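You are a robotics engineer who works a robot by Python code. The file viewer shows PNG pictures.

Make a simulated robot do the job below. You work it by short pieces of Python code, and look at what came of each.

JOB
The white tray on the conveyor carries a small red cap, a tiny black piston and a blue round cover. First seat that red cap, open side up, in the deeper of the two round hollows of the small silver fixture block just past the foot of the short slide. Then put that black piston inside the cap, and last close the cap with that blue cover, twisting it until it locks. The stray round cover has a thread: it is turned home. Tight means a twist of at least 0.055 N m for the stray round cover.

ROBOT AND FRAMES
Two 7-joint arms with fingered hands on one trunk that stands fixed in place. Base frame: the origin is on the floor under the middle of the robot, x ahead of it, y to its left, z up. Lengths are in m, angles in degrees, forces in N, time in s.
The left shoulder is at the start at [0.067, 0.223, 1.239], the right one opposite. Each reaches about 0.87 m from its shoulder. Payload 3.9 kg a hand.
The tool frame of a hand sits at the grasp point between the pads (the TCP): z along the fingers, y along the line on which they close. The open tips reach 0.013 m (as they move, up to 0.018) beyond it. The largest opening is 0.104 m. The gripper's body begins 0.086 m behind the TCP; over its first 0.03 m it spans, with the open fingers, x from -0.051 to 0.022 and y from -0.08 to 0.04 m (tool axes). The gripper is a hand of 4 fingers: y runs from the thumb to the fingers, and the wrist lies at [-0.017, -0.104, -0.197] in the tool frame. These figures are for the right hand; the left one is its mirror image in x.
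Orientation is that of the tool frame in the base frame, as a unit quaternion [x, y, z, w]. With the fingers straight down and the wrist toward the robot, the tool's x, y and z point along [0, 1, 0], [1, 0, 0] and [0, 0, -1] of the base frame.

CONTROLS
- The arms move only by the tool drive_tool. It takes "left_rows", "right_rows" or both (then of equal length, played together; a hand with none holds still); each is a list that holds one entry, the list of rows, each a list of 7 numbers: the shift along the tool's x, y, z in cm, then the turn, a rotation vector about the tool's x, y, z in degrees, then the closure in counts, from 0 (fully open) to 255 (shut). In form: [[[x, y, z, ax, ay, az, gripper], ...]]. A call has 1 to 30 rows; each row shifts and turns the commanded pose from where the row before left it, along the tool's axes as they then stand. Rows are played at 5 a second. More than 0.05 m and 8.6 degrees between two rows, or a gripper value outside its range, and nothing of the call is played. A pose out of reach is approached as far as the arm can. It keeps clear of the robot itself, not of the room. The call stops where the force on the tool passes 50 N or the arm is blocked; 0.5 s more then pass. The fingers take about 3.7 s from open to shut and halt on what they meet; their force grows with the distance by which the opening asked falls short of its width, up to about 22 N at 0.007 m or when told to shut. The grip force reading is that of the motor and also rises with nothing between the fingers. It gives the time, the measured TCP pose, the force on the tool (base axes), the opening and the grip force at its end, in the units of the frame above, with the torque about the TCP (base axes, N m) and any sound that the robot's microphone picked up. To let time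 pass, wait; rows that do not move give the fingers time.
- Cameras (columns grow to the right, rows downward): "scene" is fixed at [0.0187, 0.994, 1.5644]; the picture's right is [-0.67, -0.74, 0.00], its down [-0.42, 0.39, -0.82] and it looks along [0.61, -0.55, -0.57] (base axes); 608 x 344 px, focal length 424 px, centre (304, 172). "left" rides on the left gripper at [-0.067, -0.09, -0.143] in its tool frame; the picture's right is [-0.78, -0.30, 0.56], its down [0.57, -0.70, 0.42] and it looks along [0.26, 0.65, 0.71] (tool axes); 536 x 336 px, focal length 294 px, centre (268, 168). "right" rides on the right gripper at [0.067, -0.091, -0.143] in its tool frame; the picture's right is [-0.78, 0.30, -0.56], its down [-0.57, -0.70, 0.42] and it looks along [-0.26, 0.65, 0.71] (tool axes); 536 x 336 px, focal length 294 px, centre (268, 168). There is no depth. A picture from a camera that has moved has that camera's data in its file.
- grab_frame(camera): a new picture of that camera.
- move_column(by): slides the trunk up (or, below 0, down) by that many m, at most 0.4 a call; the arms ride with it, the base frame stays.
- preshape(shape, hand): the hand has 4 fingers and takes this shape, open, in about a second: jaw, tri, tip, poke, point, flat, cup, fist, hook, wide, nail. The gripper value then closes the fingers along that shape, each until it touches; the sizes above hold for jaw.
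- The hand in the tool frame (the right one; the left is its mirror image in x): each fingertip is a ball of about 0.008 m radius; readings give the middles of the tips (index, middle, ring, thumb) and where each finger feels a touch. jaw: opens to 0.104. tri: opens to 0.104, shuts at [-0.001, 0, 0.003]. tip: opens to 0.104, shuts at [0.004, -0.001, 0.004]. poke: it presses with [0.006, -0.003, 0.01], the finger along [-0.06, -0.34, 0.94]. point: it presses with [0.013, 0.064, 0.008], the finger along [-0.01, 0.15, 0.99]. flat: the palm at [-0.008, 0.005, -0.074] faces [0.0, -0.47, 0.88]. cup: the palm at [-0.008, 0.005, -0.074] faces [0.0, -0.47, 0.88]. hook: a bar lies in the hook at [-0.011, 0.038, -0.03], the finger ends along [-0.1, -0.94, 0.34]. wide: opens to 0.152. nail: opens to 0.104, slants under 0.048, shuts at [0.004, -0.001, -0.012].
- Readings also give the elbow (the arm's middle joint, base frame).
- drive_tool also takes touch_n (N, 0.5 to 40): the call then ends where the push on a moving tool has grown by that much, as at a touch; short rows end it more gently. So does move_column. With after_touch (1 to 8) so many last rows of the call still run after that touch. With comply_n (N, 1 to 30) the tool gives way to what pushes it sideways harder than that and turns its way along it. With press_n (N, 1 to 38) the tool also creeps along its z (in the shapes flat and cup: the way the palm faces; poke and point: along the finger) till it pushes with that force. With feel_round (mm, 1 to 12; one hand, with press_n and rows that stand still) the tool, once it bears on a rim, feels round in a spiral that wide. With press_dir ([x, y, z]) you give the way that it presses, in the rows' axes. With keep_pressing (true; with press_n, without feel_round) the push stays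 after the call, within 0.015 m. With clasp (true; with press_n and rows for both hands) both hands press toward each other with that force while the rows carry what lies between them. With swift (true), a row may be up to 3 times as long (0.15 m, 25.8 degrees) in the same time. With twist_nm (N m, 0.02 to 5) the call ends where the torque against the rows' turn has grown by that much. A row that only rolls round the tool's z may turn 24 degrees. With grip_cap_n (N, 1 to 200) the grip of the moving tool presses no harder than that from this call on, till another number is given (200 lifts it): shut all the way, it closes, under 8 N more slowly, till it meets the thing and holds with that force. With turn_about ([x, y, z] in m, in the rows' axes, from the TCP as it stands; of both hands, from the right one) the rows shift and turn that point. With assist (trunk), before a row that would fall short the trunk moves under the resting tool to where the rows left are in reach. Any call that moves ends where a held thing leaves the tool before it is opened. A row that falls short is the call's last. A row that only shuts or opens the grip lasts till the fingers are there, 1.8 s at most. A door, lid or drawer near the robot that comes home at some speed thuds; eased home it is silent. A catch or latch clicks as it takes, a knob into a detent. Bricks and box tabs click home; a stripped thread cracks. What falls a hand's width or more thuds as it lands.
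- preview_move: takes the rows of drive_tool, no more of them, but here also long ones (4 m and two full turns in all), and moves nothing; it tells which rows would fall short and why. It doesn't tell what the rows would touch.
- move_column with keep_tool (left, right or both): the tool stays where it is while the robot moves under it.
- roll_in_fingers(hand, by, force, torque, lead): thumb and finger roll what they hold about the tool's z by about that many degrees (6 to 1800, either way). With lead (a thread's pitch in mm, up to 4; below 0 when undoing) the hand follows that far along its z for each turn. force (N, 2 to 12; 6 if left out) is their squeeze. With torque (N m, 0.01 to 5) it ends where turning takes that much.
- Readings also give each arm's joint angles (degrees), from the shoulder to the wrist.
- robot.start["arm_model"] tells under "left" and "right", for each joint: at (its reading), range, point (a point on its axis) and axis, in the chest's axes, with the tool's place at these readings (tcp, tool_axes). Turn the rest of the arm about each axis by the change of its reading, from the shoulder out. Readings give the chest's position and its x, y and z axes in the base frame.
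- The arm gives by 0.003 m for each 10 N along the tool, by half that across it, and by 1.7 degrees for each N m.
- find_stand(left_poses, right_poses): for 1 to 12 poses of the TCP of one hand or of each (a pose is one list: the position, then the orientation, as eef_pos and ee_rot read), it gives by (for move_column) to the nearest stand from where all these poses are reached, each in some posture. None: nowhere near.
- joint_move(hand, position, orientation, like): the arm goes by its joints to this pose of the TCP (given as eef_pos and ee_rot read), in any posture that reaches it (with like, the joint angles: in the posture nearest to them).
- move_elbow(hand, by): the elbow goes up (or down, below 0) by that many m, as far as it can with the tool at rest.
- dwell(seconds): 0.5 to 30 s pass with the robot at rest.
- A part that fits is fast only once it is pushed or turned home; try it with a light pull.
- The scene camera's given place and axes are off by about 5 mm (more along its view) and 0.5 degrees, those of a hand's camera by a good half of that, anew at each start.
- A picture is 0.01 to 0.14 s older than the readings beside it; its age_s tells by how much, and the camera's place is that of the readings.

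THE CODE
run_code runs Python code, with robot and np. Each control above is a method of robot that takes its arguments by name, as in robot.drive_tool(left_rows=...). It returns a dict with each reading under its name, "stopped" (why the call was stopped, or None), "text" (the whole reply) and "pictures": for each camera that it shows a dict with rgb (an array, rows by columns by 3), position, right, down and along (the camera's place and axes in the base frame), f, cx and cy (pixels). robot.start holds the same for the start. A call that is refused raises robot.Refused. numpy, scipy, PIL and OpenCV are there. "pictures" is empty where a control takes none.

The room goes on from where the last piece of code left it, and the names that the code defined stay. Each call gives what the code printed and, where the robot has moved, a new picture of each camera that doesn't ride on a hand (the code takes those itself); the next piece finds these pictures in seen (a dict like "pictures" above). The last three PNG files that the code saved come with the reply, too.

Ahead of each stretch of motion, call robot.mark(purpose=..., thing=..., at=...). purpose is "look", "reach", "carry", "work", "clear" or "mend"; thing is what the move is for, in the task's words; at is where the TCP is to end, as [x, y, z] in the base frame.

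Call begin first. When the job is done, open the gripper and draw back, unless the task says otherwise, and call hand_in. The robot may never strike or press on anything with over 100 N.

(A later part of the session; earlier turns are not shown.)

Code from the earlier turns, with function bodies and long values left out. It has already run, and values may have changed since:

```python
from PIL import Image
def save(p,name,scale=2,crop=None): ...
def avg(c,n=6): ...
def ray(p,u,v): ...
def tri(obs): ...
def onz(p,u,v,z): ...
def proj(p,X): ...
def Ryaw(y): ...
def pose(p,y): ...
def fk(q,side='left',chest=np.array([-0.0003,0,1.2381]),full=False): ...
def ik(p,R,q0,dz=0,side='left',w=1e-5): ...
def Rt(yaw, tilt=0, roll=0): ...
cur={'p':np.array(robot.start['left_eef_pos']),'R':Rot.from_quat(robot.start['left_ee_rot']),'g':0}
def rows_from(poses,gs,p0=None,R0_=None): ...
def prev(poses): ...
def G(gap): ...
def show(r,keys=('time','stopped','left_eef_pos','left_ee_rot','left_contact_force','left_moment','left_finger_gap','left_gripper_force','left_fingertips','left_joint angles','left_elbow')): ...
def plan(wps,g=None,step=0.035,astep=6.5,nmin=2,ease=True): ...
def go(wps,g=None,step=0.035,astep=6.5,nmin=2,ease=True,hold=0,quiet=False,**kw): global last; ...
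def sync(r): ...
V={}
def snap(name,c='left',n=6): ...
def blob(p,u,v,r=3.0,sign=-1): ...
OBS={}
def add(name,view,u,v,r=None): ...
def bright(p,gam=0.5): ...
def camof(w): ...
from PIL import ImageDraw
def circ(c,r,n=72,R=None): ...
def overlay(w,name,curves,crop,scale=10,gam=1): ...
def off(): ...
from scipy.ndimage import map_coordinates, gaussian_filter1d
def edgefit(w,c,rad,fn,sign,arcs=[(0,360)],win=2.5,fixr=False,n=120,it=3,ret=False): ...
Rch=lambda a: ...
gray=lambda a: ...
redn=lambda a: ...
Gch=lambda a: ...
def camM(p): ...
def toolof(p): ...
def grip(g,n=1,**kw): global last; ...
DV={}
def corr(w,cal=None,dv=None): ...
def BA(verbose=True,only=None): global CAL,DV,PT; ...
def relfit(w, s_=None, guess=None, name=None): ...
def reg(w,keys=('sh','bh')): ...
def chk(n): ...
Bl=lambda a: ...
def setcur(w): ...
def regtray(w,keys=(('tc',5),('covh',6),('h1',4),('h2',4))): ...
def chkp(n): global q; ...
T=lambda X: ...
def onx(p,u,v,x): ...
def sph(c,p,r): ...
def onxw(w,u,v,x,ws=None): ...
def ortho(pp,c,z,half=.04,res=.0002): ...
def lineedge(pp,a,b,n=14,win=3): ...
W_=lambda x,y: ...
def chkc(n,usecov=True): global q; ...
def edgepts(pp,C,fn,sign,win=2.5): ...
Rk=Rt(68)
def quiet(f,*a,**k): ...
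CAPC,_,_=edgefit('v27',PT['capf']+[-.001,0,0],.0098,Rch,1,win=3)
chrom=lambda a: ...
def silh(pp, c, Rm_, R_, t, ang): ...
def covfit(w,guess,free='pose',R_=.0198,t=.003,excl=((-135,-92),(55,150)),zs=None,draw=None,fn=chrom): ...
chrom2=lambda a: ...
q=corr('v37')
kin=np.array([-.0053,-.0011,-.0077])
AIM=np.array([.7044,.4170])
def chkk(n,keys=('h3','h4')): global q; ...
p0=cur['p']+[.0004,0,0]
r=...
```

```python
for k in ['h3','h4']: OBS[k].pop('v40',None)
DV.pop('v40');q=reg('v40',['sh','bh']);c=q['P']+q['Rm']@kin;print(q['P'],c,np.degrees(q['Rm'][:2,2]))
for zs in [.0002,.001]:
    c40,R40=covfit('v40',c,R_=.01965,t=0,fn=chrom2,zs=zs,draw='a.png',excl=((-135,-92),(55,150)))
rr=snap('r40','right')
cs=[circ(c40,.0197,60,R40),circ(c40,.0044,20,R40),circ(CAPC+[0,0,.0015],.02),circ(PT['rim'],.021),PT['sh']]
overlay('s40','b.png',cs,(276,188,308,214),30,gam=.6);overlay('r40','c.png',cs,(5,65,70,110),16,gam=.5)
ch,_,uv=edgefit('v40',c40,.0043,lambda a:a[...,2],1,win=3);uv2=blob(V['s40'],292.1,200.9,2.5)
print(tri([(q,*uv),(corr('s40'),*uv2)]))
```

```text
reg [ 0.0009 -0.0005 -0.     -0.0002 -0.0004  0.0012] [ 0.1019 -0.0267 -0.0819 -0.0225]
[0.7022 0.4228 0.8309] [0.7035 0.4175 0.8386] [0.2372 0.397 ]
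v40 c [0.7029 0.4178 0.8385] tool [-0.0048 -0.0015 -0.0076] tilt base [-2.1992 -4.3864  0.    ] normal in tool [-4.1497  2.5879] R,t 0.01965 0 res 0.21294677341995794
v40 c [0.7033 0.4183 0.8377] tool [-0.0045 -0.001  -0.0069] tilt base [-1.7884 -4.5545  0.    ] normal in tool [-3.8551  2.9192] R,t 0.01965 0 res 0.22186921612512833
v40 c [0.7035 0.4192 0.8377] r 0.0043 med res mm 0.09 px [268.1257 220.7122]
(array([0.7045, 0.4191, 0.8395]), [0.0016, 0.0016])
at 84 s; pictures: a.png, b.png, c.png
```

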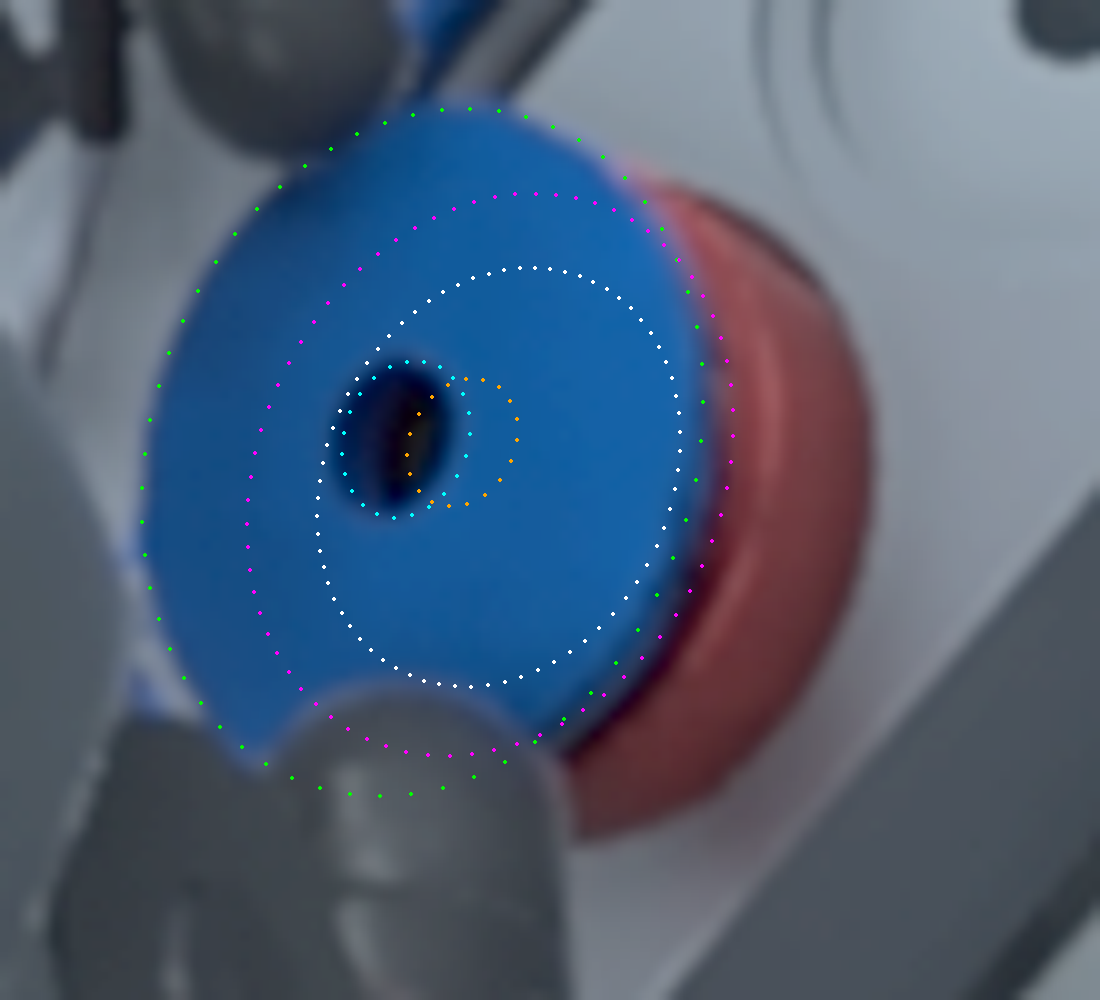

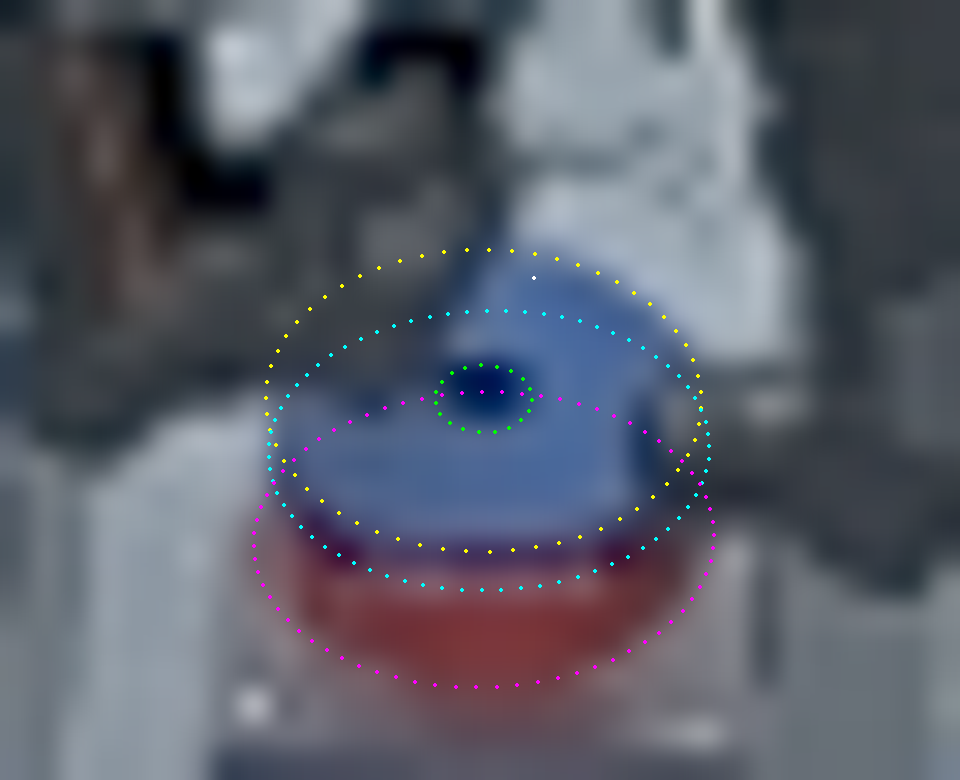

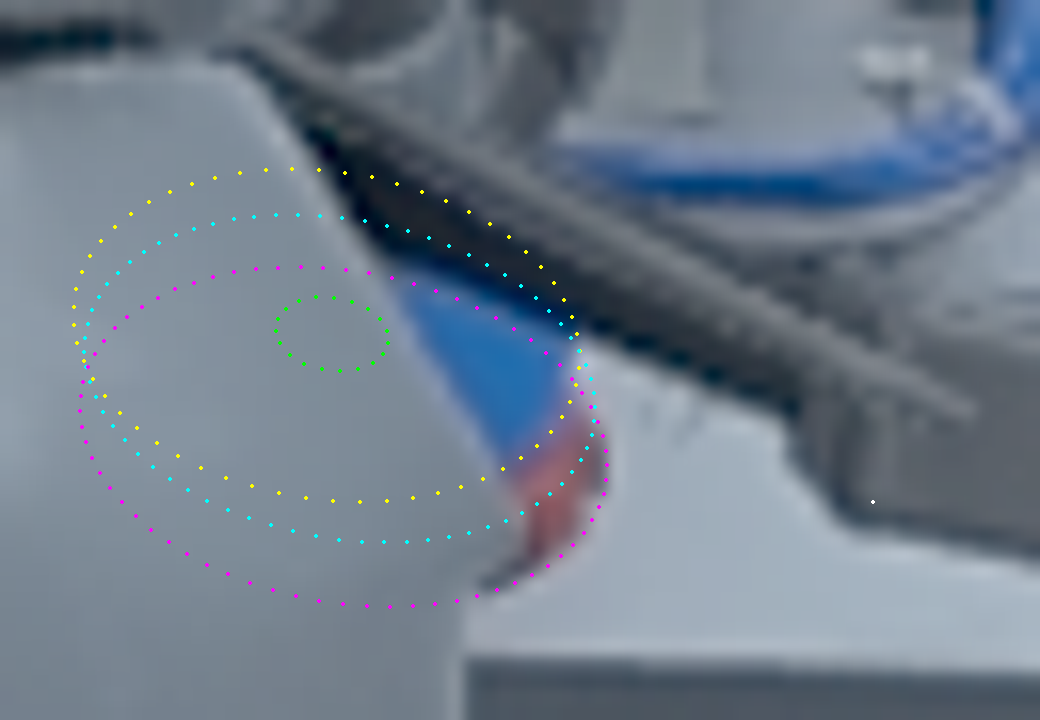

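```python
robot.mark(purpose='mend',thing='blue round cover',at=[0.702,0.423,0.835])
setcur('v40');Rk=cur['R']
r=go([(cur['p']+[0,0,.0055],Rk)],step=0.002)
c=chkk(41,('bh',))
save(bright(V['v41'],.45),'c.png',10,(230,178,340,278))
```

```text
4 rows
time: 84.7
left_eef_pos: [0.7021, 0.4232, 0.8329]
left_ee_rot: [0.528, 0.849, 0.003, -0.001]
left_contact_force: [-0.1, -0.2, -0.1]
left_moment: [0.01, -0.02, 0.0]
left_finger_gap: 0.0331
left_gripper_force: 4.9
left_shape: nail
left_fingertips: [[-0.0089, 0.0234, -0.0118], [0.0104, -0.0021, -0.0564], [0.0303, -0.0046, -0.062], [0.0013, -0.0259, -0.0137]]
left_touch: [[-0.0075, 0.0181, -0.0073], -, -, [-0.0025, -0.0208, -0.005]]
left_joint angles: [35.9, 48.8, -34.1, 71.6, 31.1, -60.2, 51.1]
left_elbow: [0.2505, 0.4081, 1.0407]
left joints allow a turn about the tool's z of: [70.0, -70.0]
chest position: [0.0008, 0.0002, 1.1788]
reg [ 0.0002 -0.0001  0.0002  0.      0.0001 -0.0003] [-0.0266 -0.02    0.0275  0.0069]
P [0.7021 0.4226 0.8337] cur [0.7022 0.4228 0.8364] cover [0.7034 0.4173 0.8413] off [-0.001   0.0003] toolz [0.0333 0.2674]
v41 c [0.7029 0.4175 0.8414] tool [-0.0049 -0.0015 -0.0077] tilt base [ 0.5353 -2.7348  0.    ] normal in tool [-0.9517  2.5366] R,t 0.01965 0 res 0.12332964377242206
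at 85 s; pictures: scene, a.png, b.png, c.png
```

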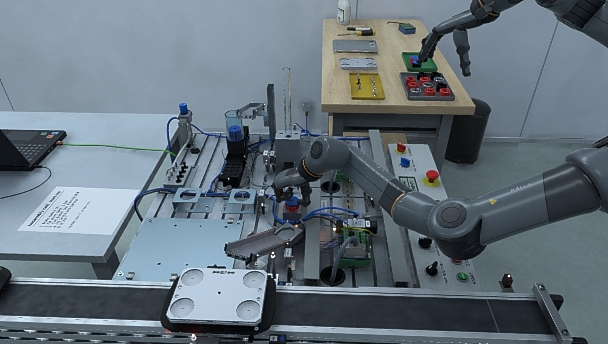

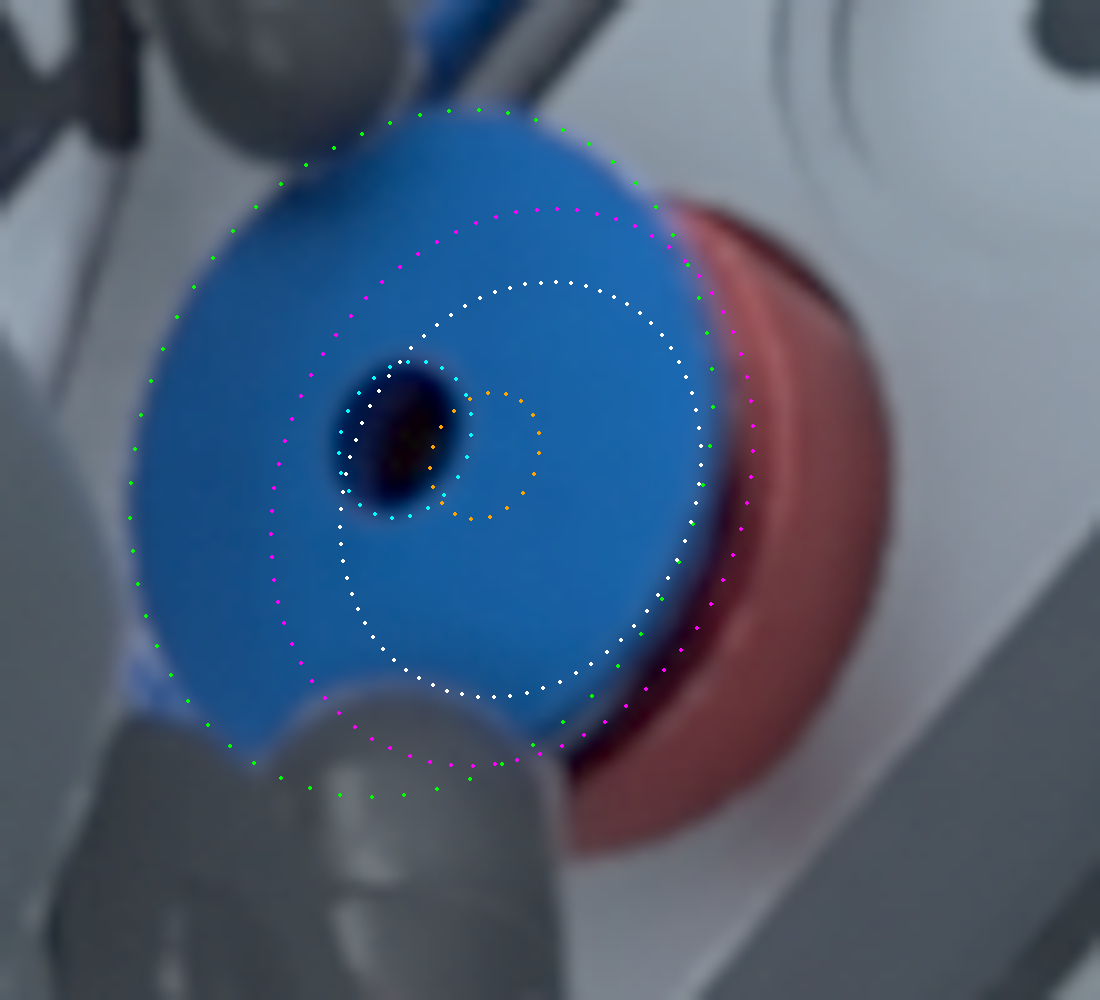

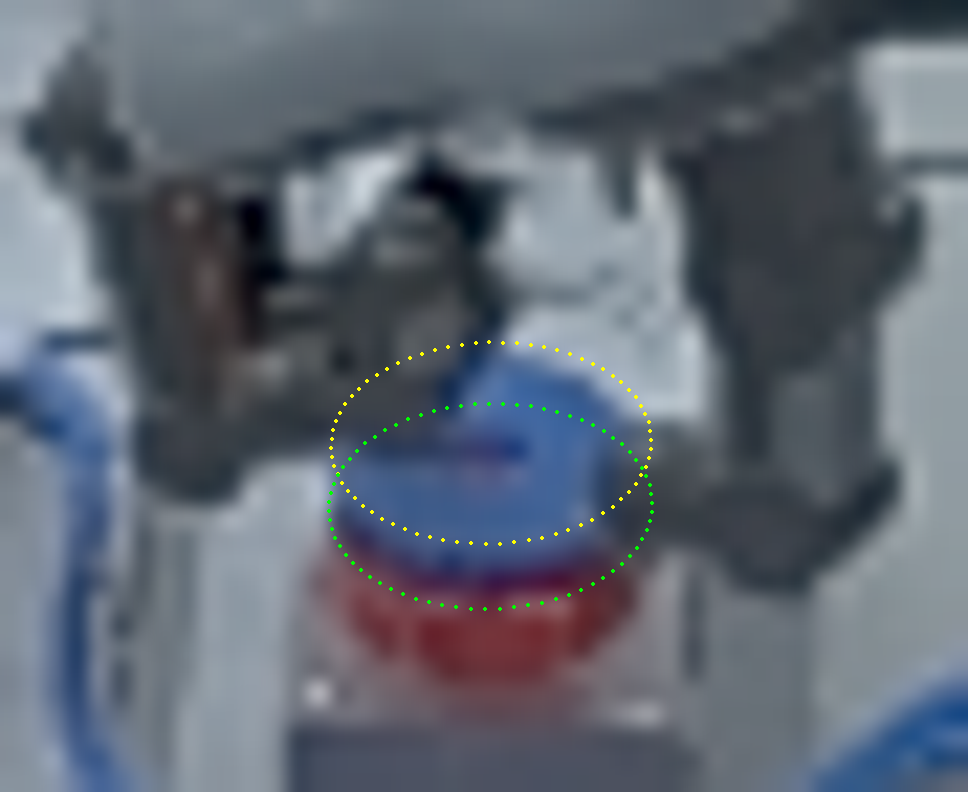

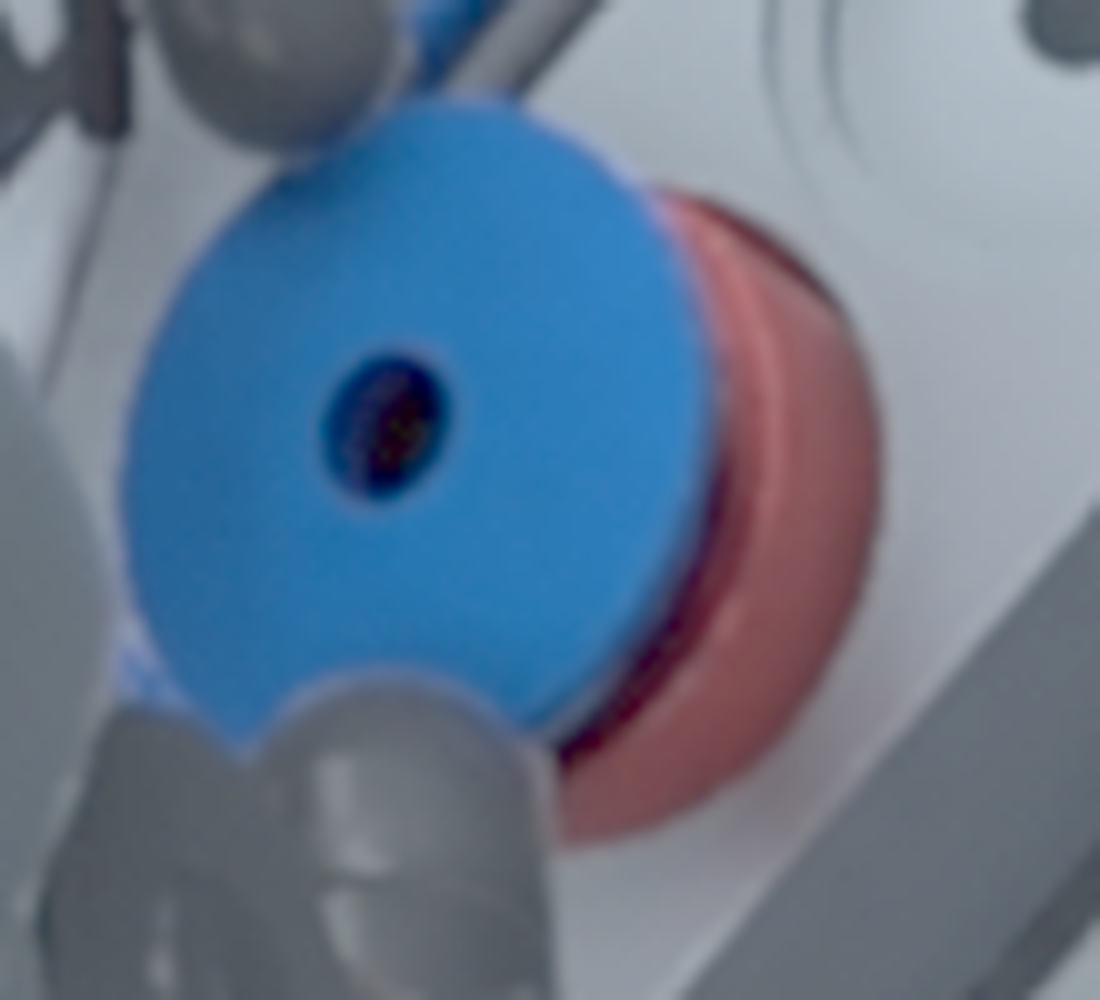

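```python
def polar(w,c,z,a0=-200,a1=40,gam=.55):
    pp=corr(w);A,Rr_=np.meshgrid(np.radians(np.arange(a0,a1,.2)),np.arange(.024,.010,-.0001))
    X=np.c_[c[0]+(Rr_*np.cos(A)).ravel(),c[1]+(Rr_*np.sin(A)).ravel(),np.full(A.size,z)];uv=proj(pp,X)
    im=np.stack([map_coordinates(bright(pp,gam)['rgb'][...,k].astype(float),[uv[:,1]-.5,uv[:,0]-.5],order=3) for k in range(3)],-1).reshape(*A.shape,3)
    im=Image.fromarray(np.clip(im,0,255).astype(np.uint8));d=ImageDraw.Draw(im)
    for a in range(a0,a1,20): d.text(((a-a0)*5,0),str(a),fill='yellow')
    for r_ in [.02,.0168,.0146]:
        for a in range(a0,a1,5): d.point(((a-a0)*5,(.024-r_)*1e4),fill='white')
    d.text((0,120),w,fill='yellow');return np.array(im)
Image.fromarray(np.vstack([polar(w,CAPC,.8313) for w in ['v27','v37','v38','v39','v40','v41']])).save('a.png')
rr=snap('r41','right')
im=np.hstack([bright(V[w],.6)['rgb'][188:214,276:308] for w in ['s27','s40','s41']]);Image.fromarray(im).resize((96*16,26*16),Image.BICUBIC).save('b.png')
im=np.hstack([bright(V[w],.6)['rgb'][68:108,8:52] for w in ['r27','r40','r41']]);Image.fromarray(im).resize((132*12,40*12),Image.BICUBIC).save('c.png')
```

```text
at 85 s; pictures: a.png, b.png, c.png
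```

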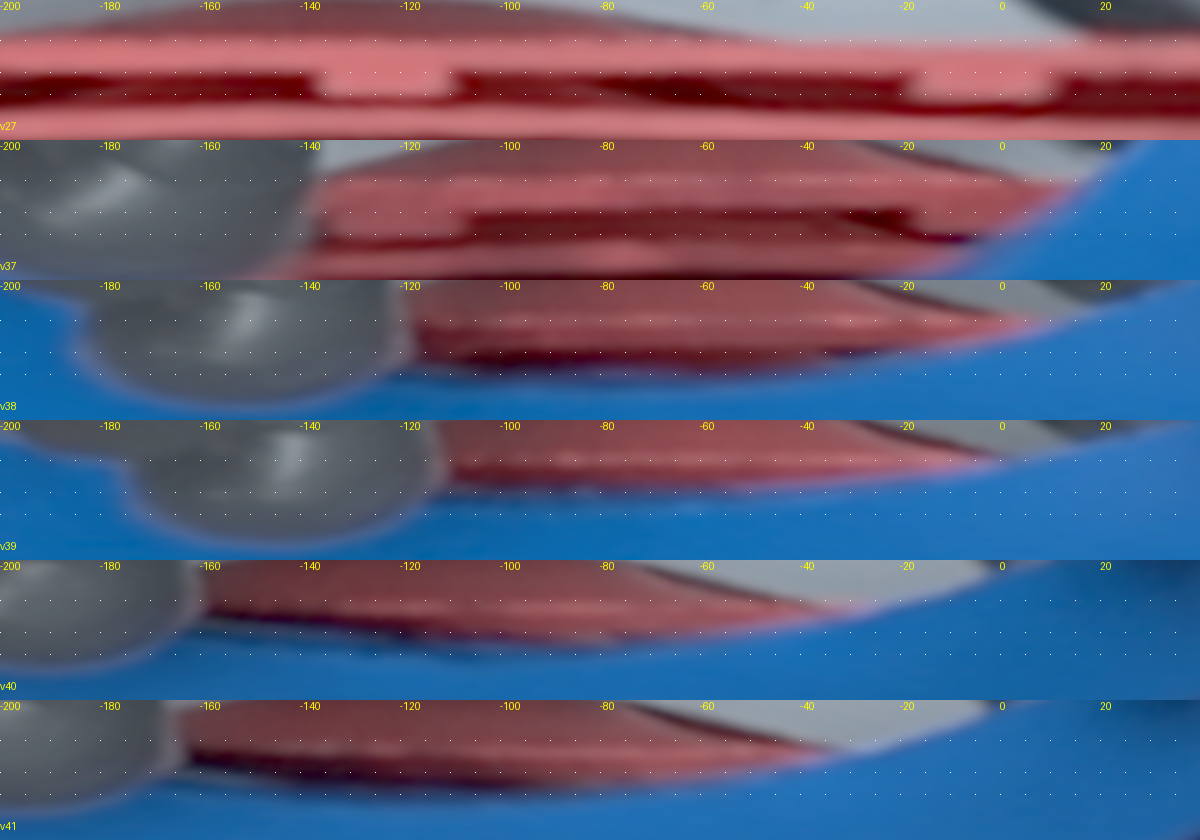

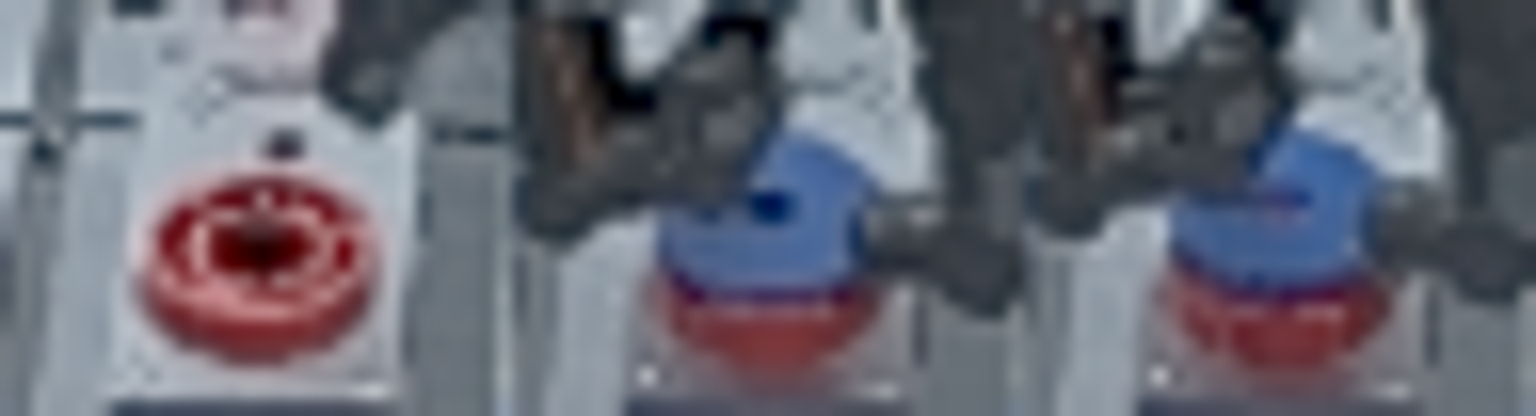

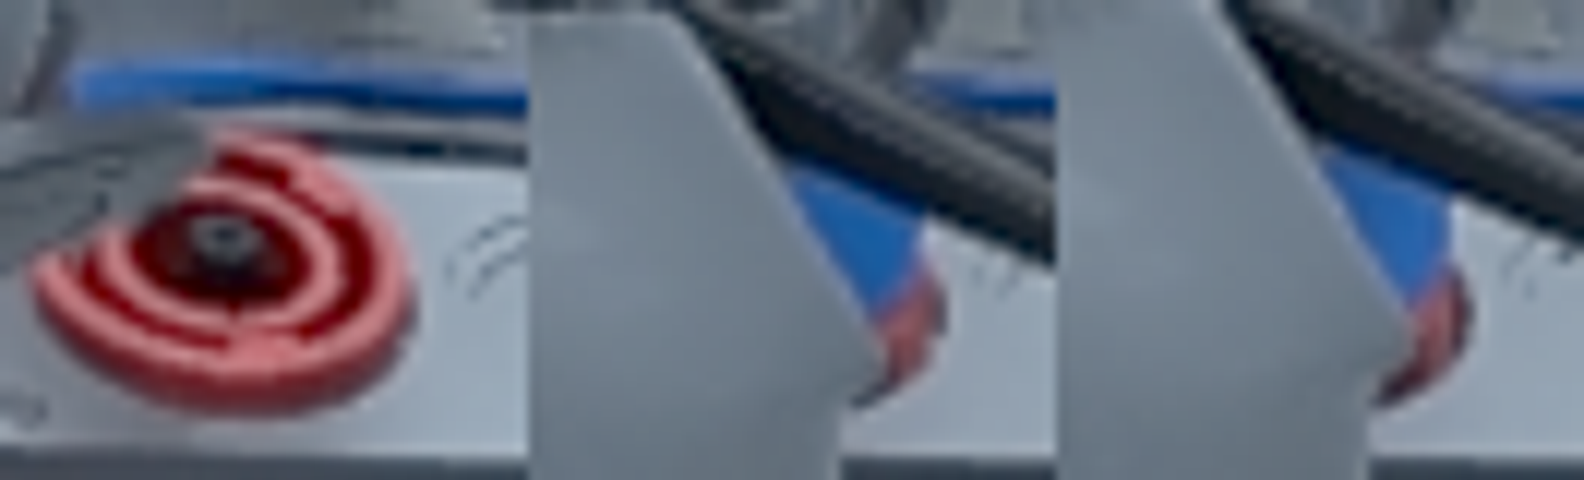

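```python
robot.mark(purpose='look',thing='red cap',at=[0.702,0.423,0.843])
r=go([(cur['p']+[0,0,.009],Rk)],step=0.004)
c=chkk(42,('bh',))
Image.fromarray(np.vstack([polar(w,CAPC,.8313) for w in ['v27','v37','v41','v42']])).save('c.png')
```

```text
3 rows
time: 85.7
left_eef_pos: [0.7033, 0.4245, 0.8433]
left_ee_rot: [0.528, 0.849, 0.003, -0.001]
left_contact_force: [0.1, 0.7, 0.0]
left_moment: [-0.02, 0.02, -0.01]
left_finger_gap: 0.0335
left_gripper_force: 5.6
left_shape: nail
left_fingertips: [[-0.0091, 0.0235, -0.0121], [0.0104, -0.0021, -0.0564], [0.0303, -0.0046, -0.062], [0.0002, -0.025, -0.0132]]
left_touch: [[-0.0075, 0.0188, -0.0068], -, -, [-0.0052, -0.0191, -0.0047]]
left_joint angles: [36.2, 49.4, -33.6, 72.5, 31.6, -61.4, 50.7]
left_elbow: [0.2504, 0.4127, 1.0431]
left joints allow a turn about the tool's z of: [70.0, -70.0]
chest position: [0.0008, 0.0003, 1.1788]
reg [-0.0001 -0.0002  0.0006 -0.0005 -0.0006 -0.0004] [-0.0337  0.0448  0.0226 -0.0615]
P [0.7026 0.4232 0.8432] cur [0.7022 0.4228 0.8454] cover [0.704  0.4179 0.8508] off [-0.0004  0.0009] toolz [0.0984 0.3042]
v42 c [0.7044 0.4178 0.8509] tool [-0.0056 -0.0007 -0.0078] tilt base [ 1.3811 -0.8932  0.    ] normal in tool [0.6115 1.1903] R,t 0.01965 0 res 0.13150930029922847
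at 86 s; pictures: scene, a.png, b.png, c.png
```

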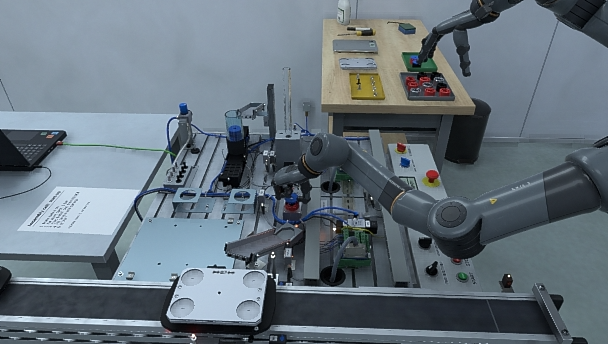

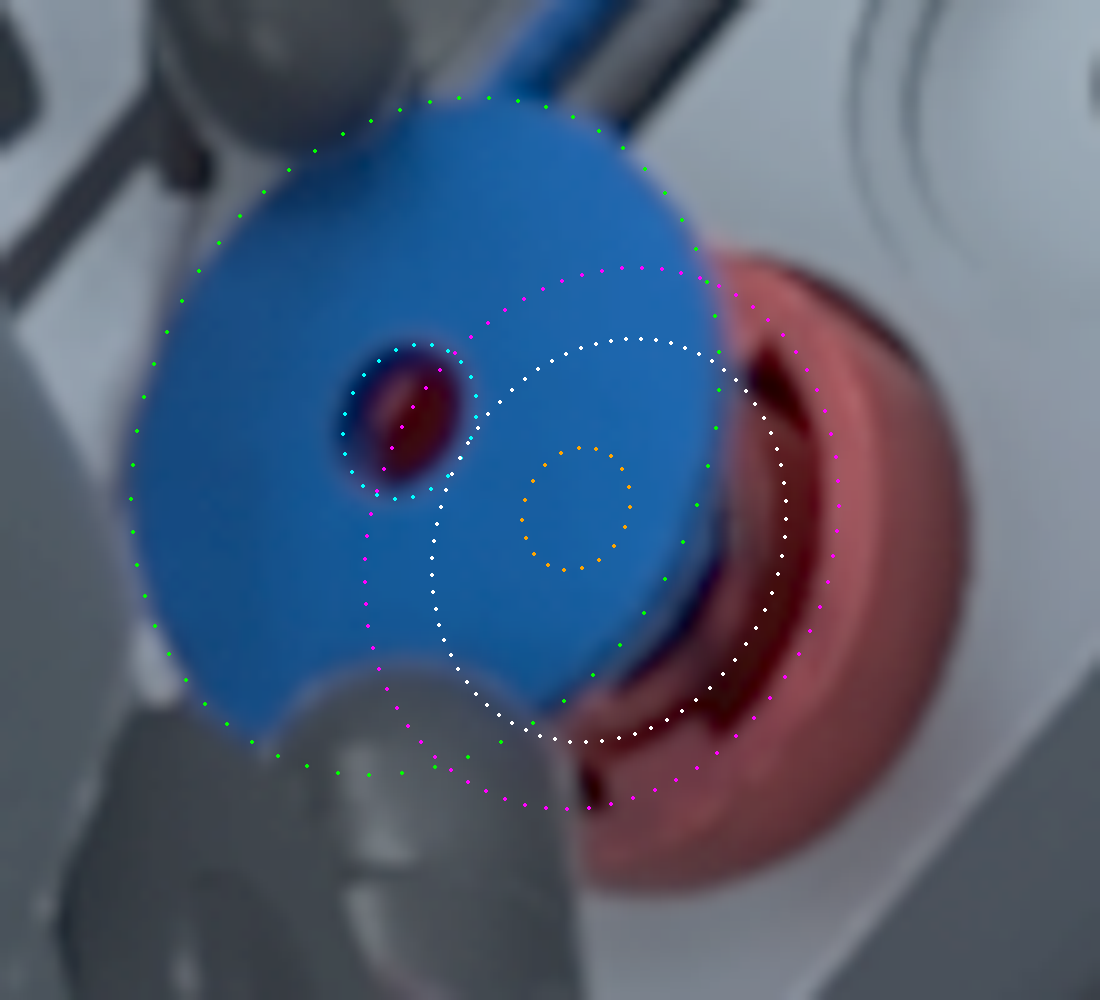

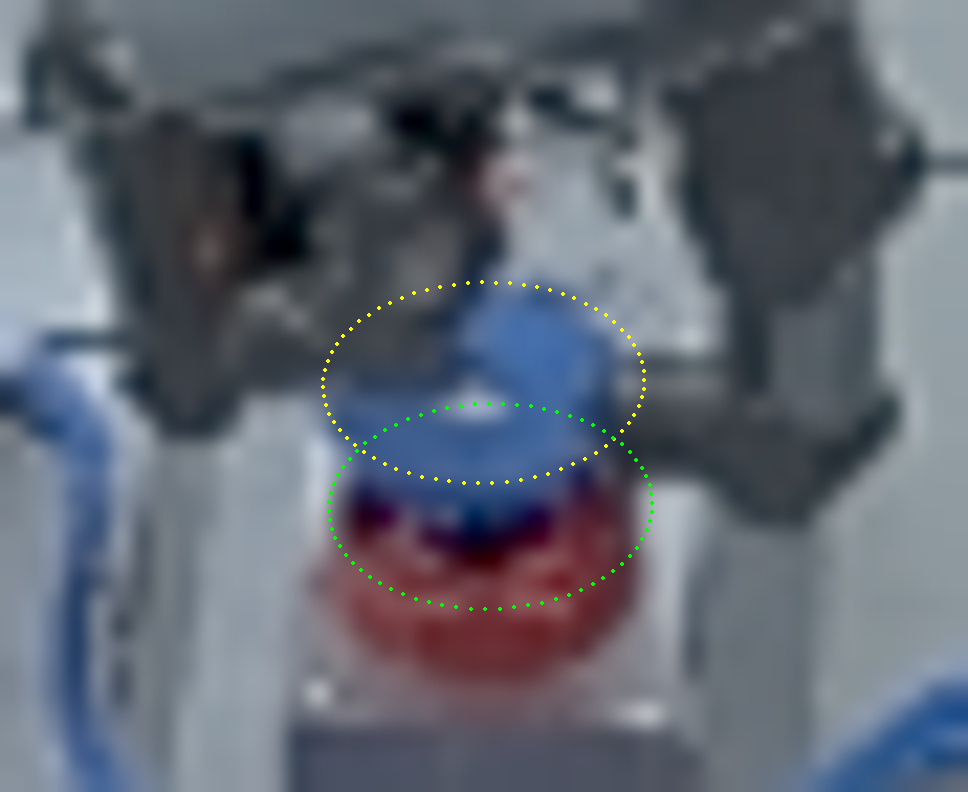

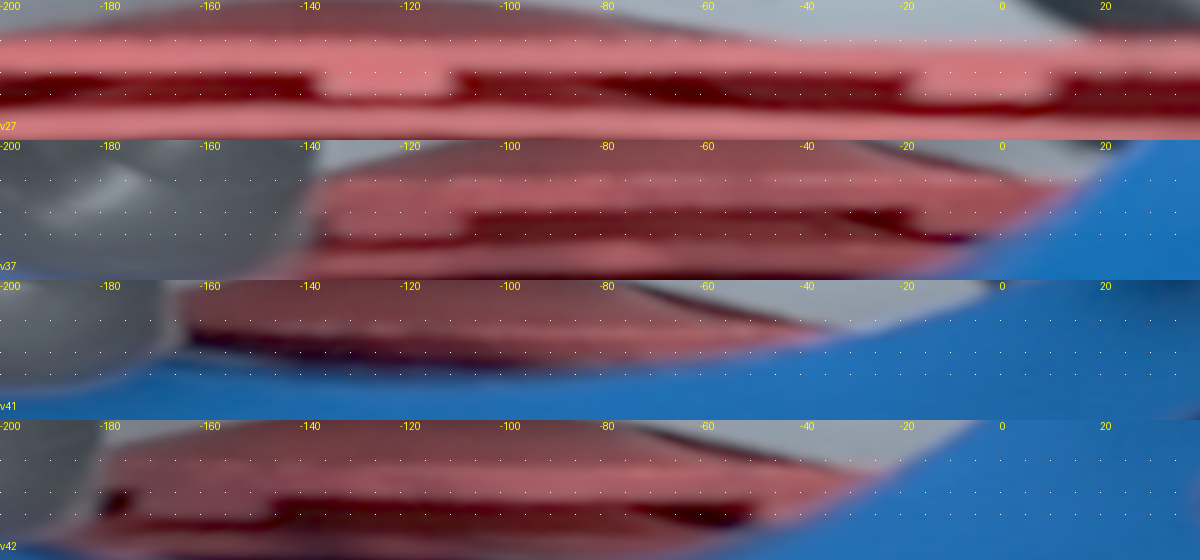

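```python
q=corr('v42');g=CAPC+[-.0006,.001,0]
c1,_,_=edgefit('v42',g+[0,0,.0015],.0168,Rch,1,win=2,arcs=[(-142,-58)],fixr=True)
c2,_,_=edgefit('v42',g,.01255,Rch,-1,win=1.8,arcs=[(-180,-55)],fixr=True)
c3,r3,_=edgefit('v27',CAPC+[0,0,.0015],.0143,Rch,1,win=1.5,arcs=[(-132,-114),(-13,5),(108,126)])
c4,_,_=edgefit('v42',g+[0,0,.0015],.0168,Rch,1,win=2,arcs=[(-142,-58),(38,58)],fixr=True)
print('hollow',PT['rim'],PT['floor'])
for w in ['v35','v38','v39','v40','v41','v42']:
    pp=corr(w);c,rad,uv=quiet(edgefit,w,pp['P']+pp['Rm']@kin,.0043,lambda a:a[...,2],1,win=3);print(w,c,pp['Rm'].T@(c-pp['P']),rad)
rr=snap('r42','right')
c42,R42=covfit('v42',c,R_=.01965,t=0,fn=chrom2,zs=.0002)
cs=[circ(c,.0197,60),circ(c,.0044,20),circ(c-[0,0,.0032],.0197,60),circ(c-[0,0,.0085],.014,40),PT['sh']]
overlay('s42','b.png',cs,(276,186,308,212),30,gam=.6);overlay('r42','c.png',cs,(5,60,70,110),16,gam=.5)
save(bright(V['v42'],.45),'a.png',14,(255,190,330,270))
```

```text
v42 c [0.7034 0.4182 0.8313] r 0.0168 med res mm 0.04 px [286.9851 230.3401]
v42 c [0.7041 0.4183 0.8298] r 0.0126 med res mm 0.11 px [288.2282 229.8863]
v27 c [0.7035 0.4172 0.8313] r 0.0144 med res mm 0.01 px [324.2155 236.9916]
v42 c [0.7034 0.4182 0.8313] r 0.0168 med res mm 0.04 px [286.9801 230.3432]
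hollow [0.7042 0.4179 0.8207] [0.7045 0.4178 0.8069]
v35 [0.5533 0.7892 0.9536] [-0.0047 -0.0007 -0.0077] 0.004376225682294557
v38 [0.7038 0.4174 0.8435] [-0.0053 -0.0008 -0.0077] 0.00437620253968133
v39 [0.7043 0.4175 0.8391] [-0.0048 -0.0007 -0.0077] 0.0043585504656316245
v40 [0.7032 0.4187 0.8386] [-0.0041 -0.0009 -0.0077] 0.004284530025433017
v41 [0.7031 0.4182 0.8413] [-0.0044 -0.001  -0.0077] 0.00434930044937842
v42 [0.7048 0.4185 0.8508] [-0.0051 -0.0001 -0.0077] 0.004304098861424029
v42 c [0.7044 0.4177 0.851 ] tool [-0.0056 -0.0008 -0.0079] tilt base [ 1.2693 -0.9404  0.    ] normal in tool [0.4904 1.1831] R,t 0.01965 0 res 0.12843683449182208
at 86 s; pictures: b.png, c.png, a.png
```

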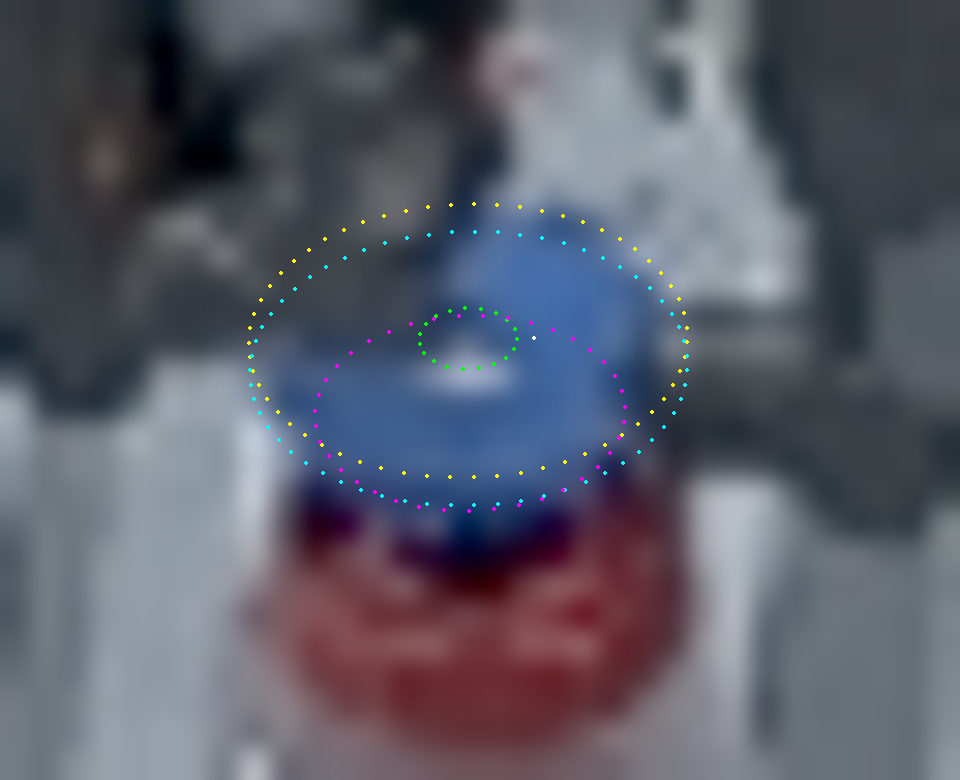

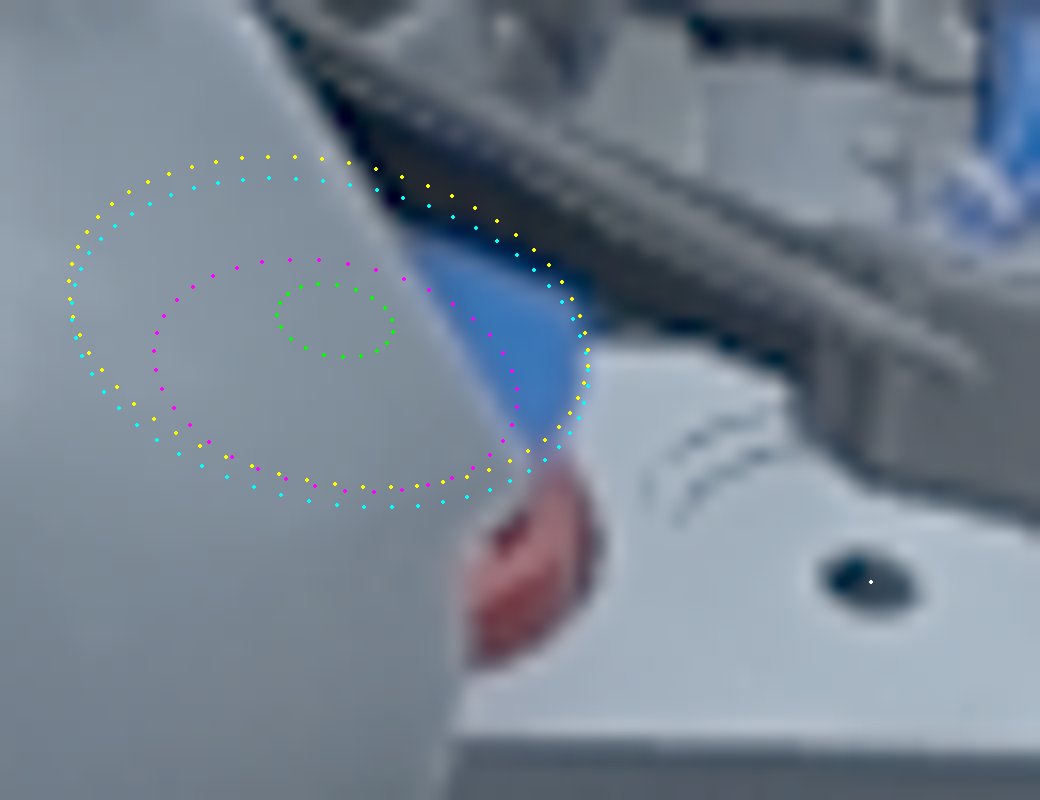

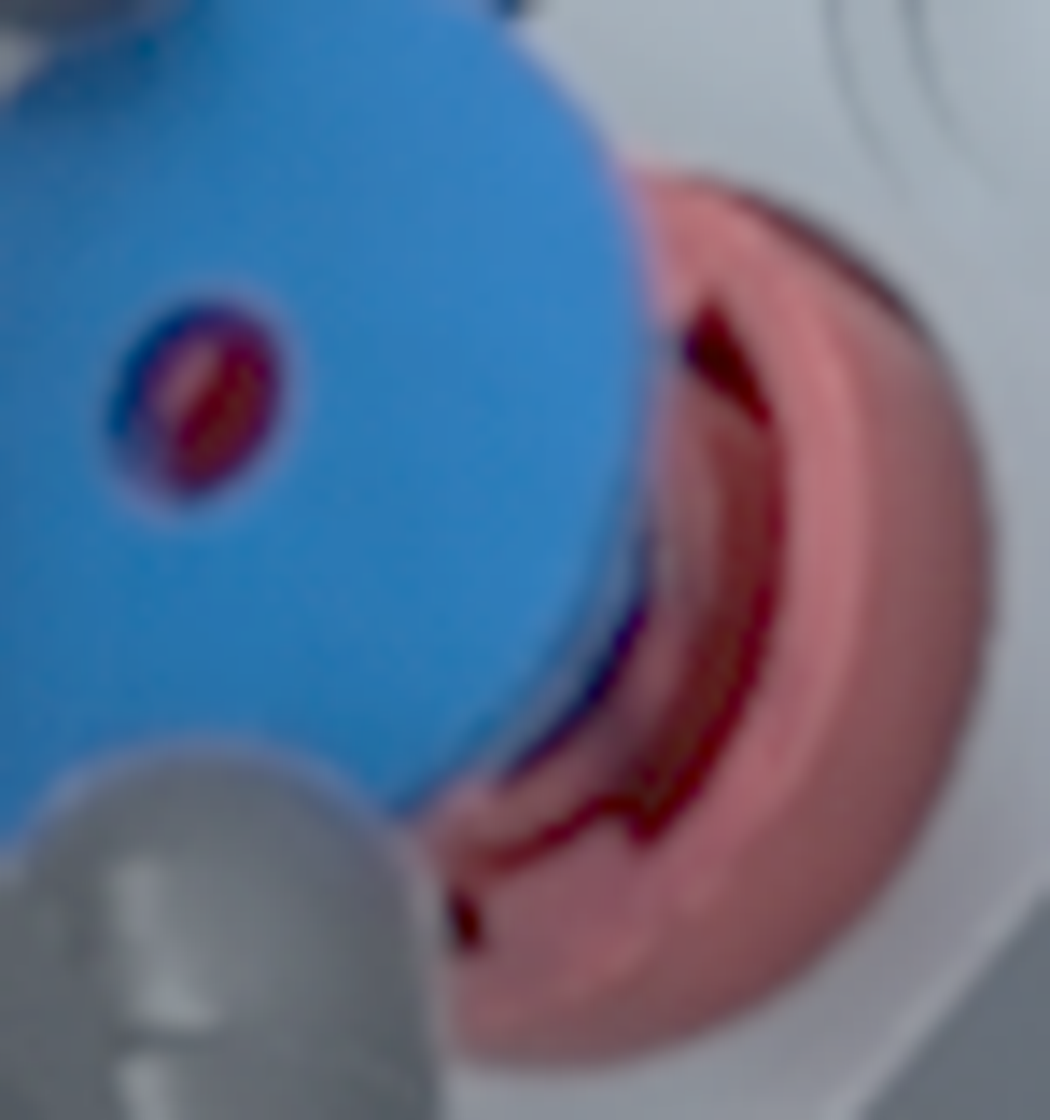

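```python
robot.mark(purpose='mend',thing='blue round cover',at=[0.7005,0.4225,0.829])
CAPC=np.array([.7036,.4184,.8298]);AIM=CAPC[:2].copy();kin=np.array([-.0052,-.0002,-.0077]);ROD=CAPC+[0,0,.004]
setcur('v42');Rk=Rt(42)
tg=np.r_[AIM,.8415]-Rk.apply(kin)
r=go([(tg+[0,0,.004],Rk),(tg,Rk)],step=0.0025,astep=5)
def hole(w):
    pp=corr(w);c,rad,uv=quiet(edgefit,w,pp['P']+pp['Rm']@kin,.0043,lambda a:a[...,2],1,win=3);print('hole',c,'tool',pp['Rm'].T@(c-pp['P']),'off',c[:2]-AIM);return c
c=chkk(43,('bh',));c=hole('v43')
Image.fromarray(np.vstack([polar(w,CAPC,.8313) for w in ['v41','v42','v43']])).save('c.png')
```

```text
7 rows
time: 87.4
left_eef_pos: [0.7011, 0.4225, 0.8351]
left_ee_rot: [0.41, 0.912, -0.002, -0.001]
left_contact_force: [-0.4, 0.8, 0.0]
left_moment: [0.01, -0.02, 0.01]
left_finger_gap: 0.0335
left_gripper_force: 5.0
left_shape: nail
left_fingertips: [[-0.0091, 0.0235, -0.0121], [0.0104, -0.0021, -0.0564], [0.0303, -0.0046, -0.062], [0.0002, -0.025, -0.0132]]
left_touch: [[-0.0068, 0.0194, -0.0068], -, -, [-0.0045, -0.0197, -0.0052]]
left_joint angles: [37.7, 45.0, -34.0, 69.2, 23.6, -69.1, 65.9]
left_elbow: [0.2657, 0.3931, 1.0319]
left joints allow a turn about the tool's z of: [80.0, -50.0]
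chest position: [0.0008, 0.0002, 1.1788]
reg [ 0.0011  0.0004  0.0003  0.0001 -0.      0.0004] [-0.0022 -0.0739 -0.0084  0.0135]
P [0.7007 0.422  0.8352] cur [0.7003 0.4224 0.8338] cover [0.704  0.418  0.8429] off [ 0.0004 -0.0004] toolz [-0.0774 -0.0956]
v43 c [0.7039 0.4176 0.8428] tool [-0.0055 -0.0006 -0.0077] tilt base [1.0736 0.3414 0.    ] normal in tool [1.0436 0.5807] R,t 0.01965 0 res 0.09545269846348958
hole [0.704  0.4182 0.8429] tool [-0.0051 -0.0001 -0.0077] off [ 0.0004 -0.0002]
at 87 s; pictures: scene, a.png, b.png, c.png
```

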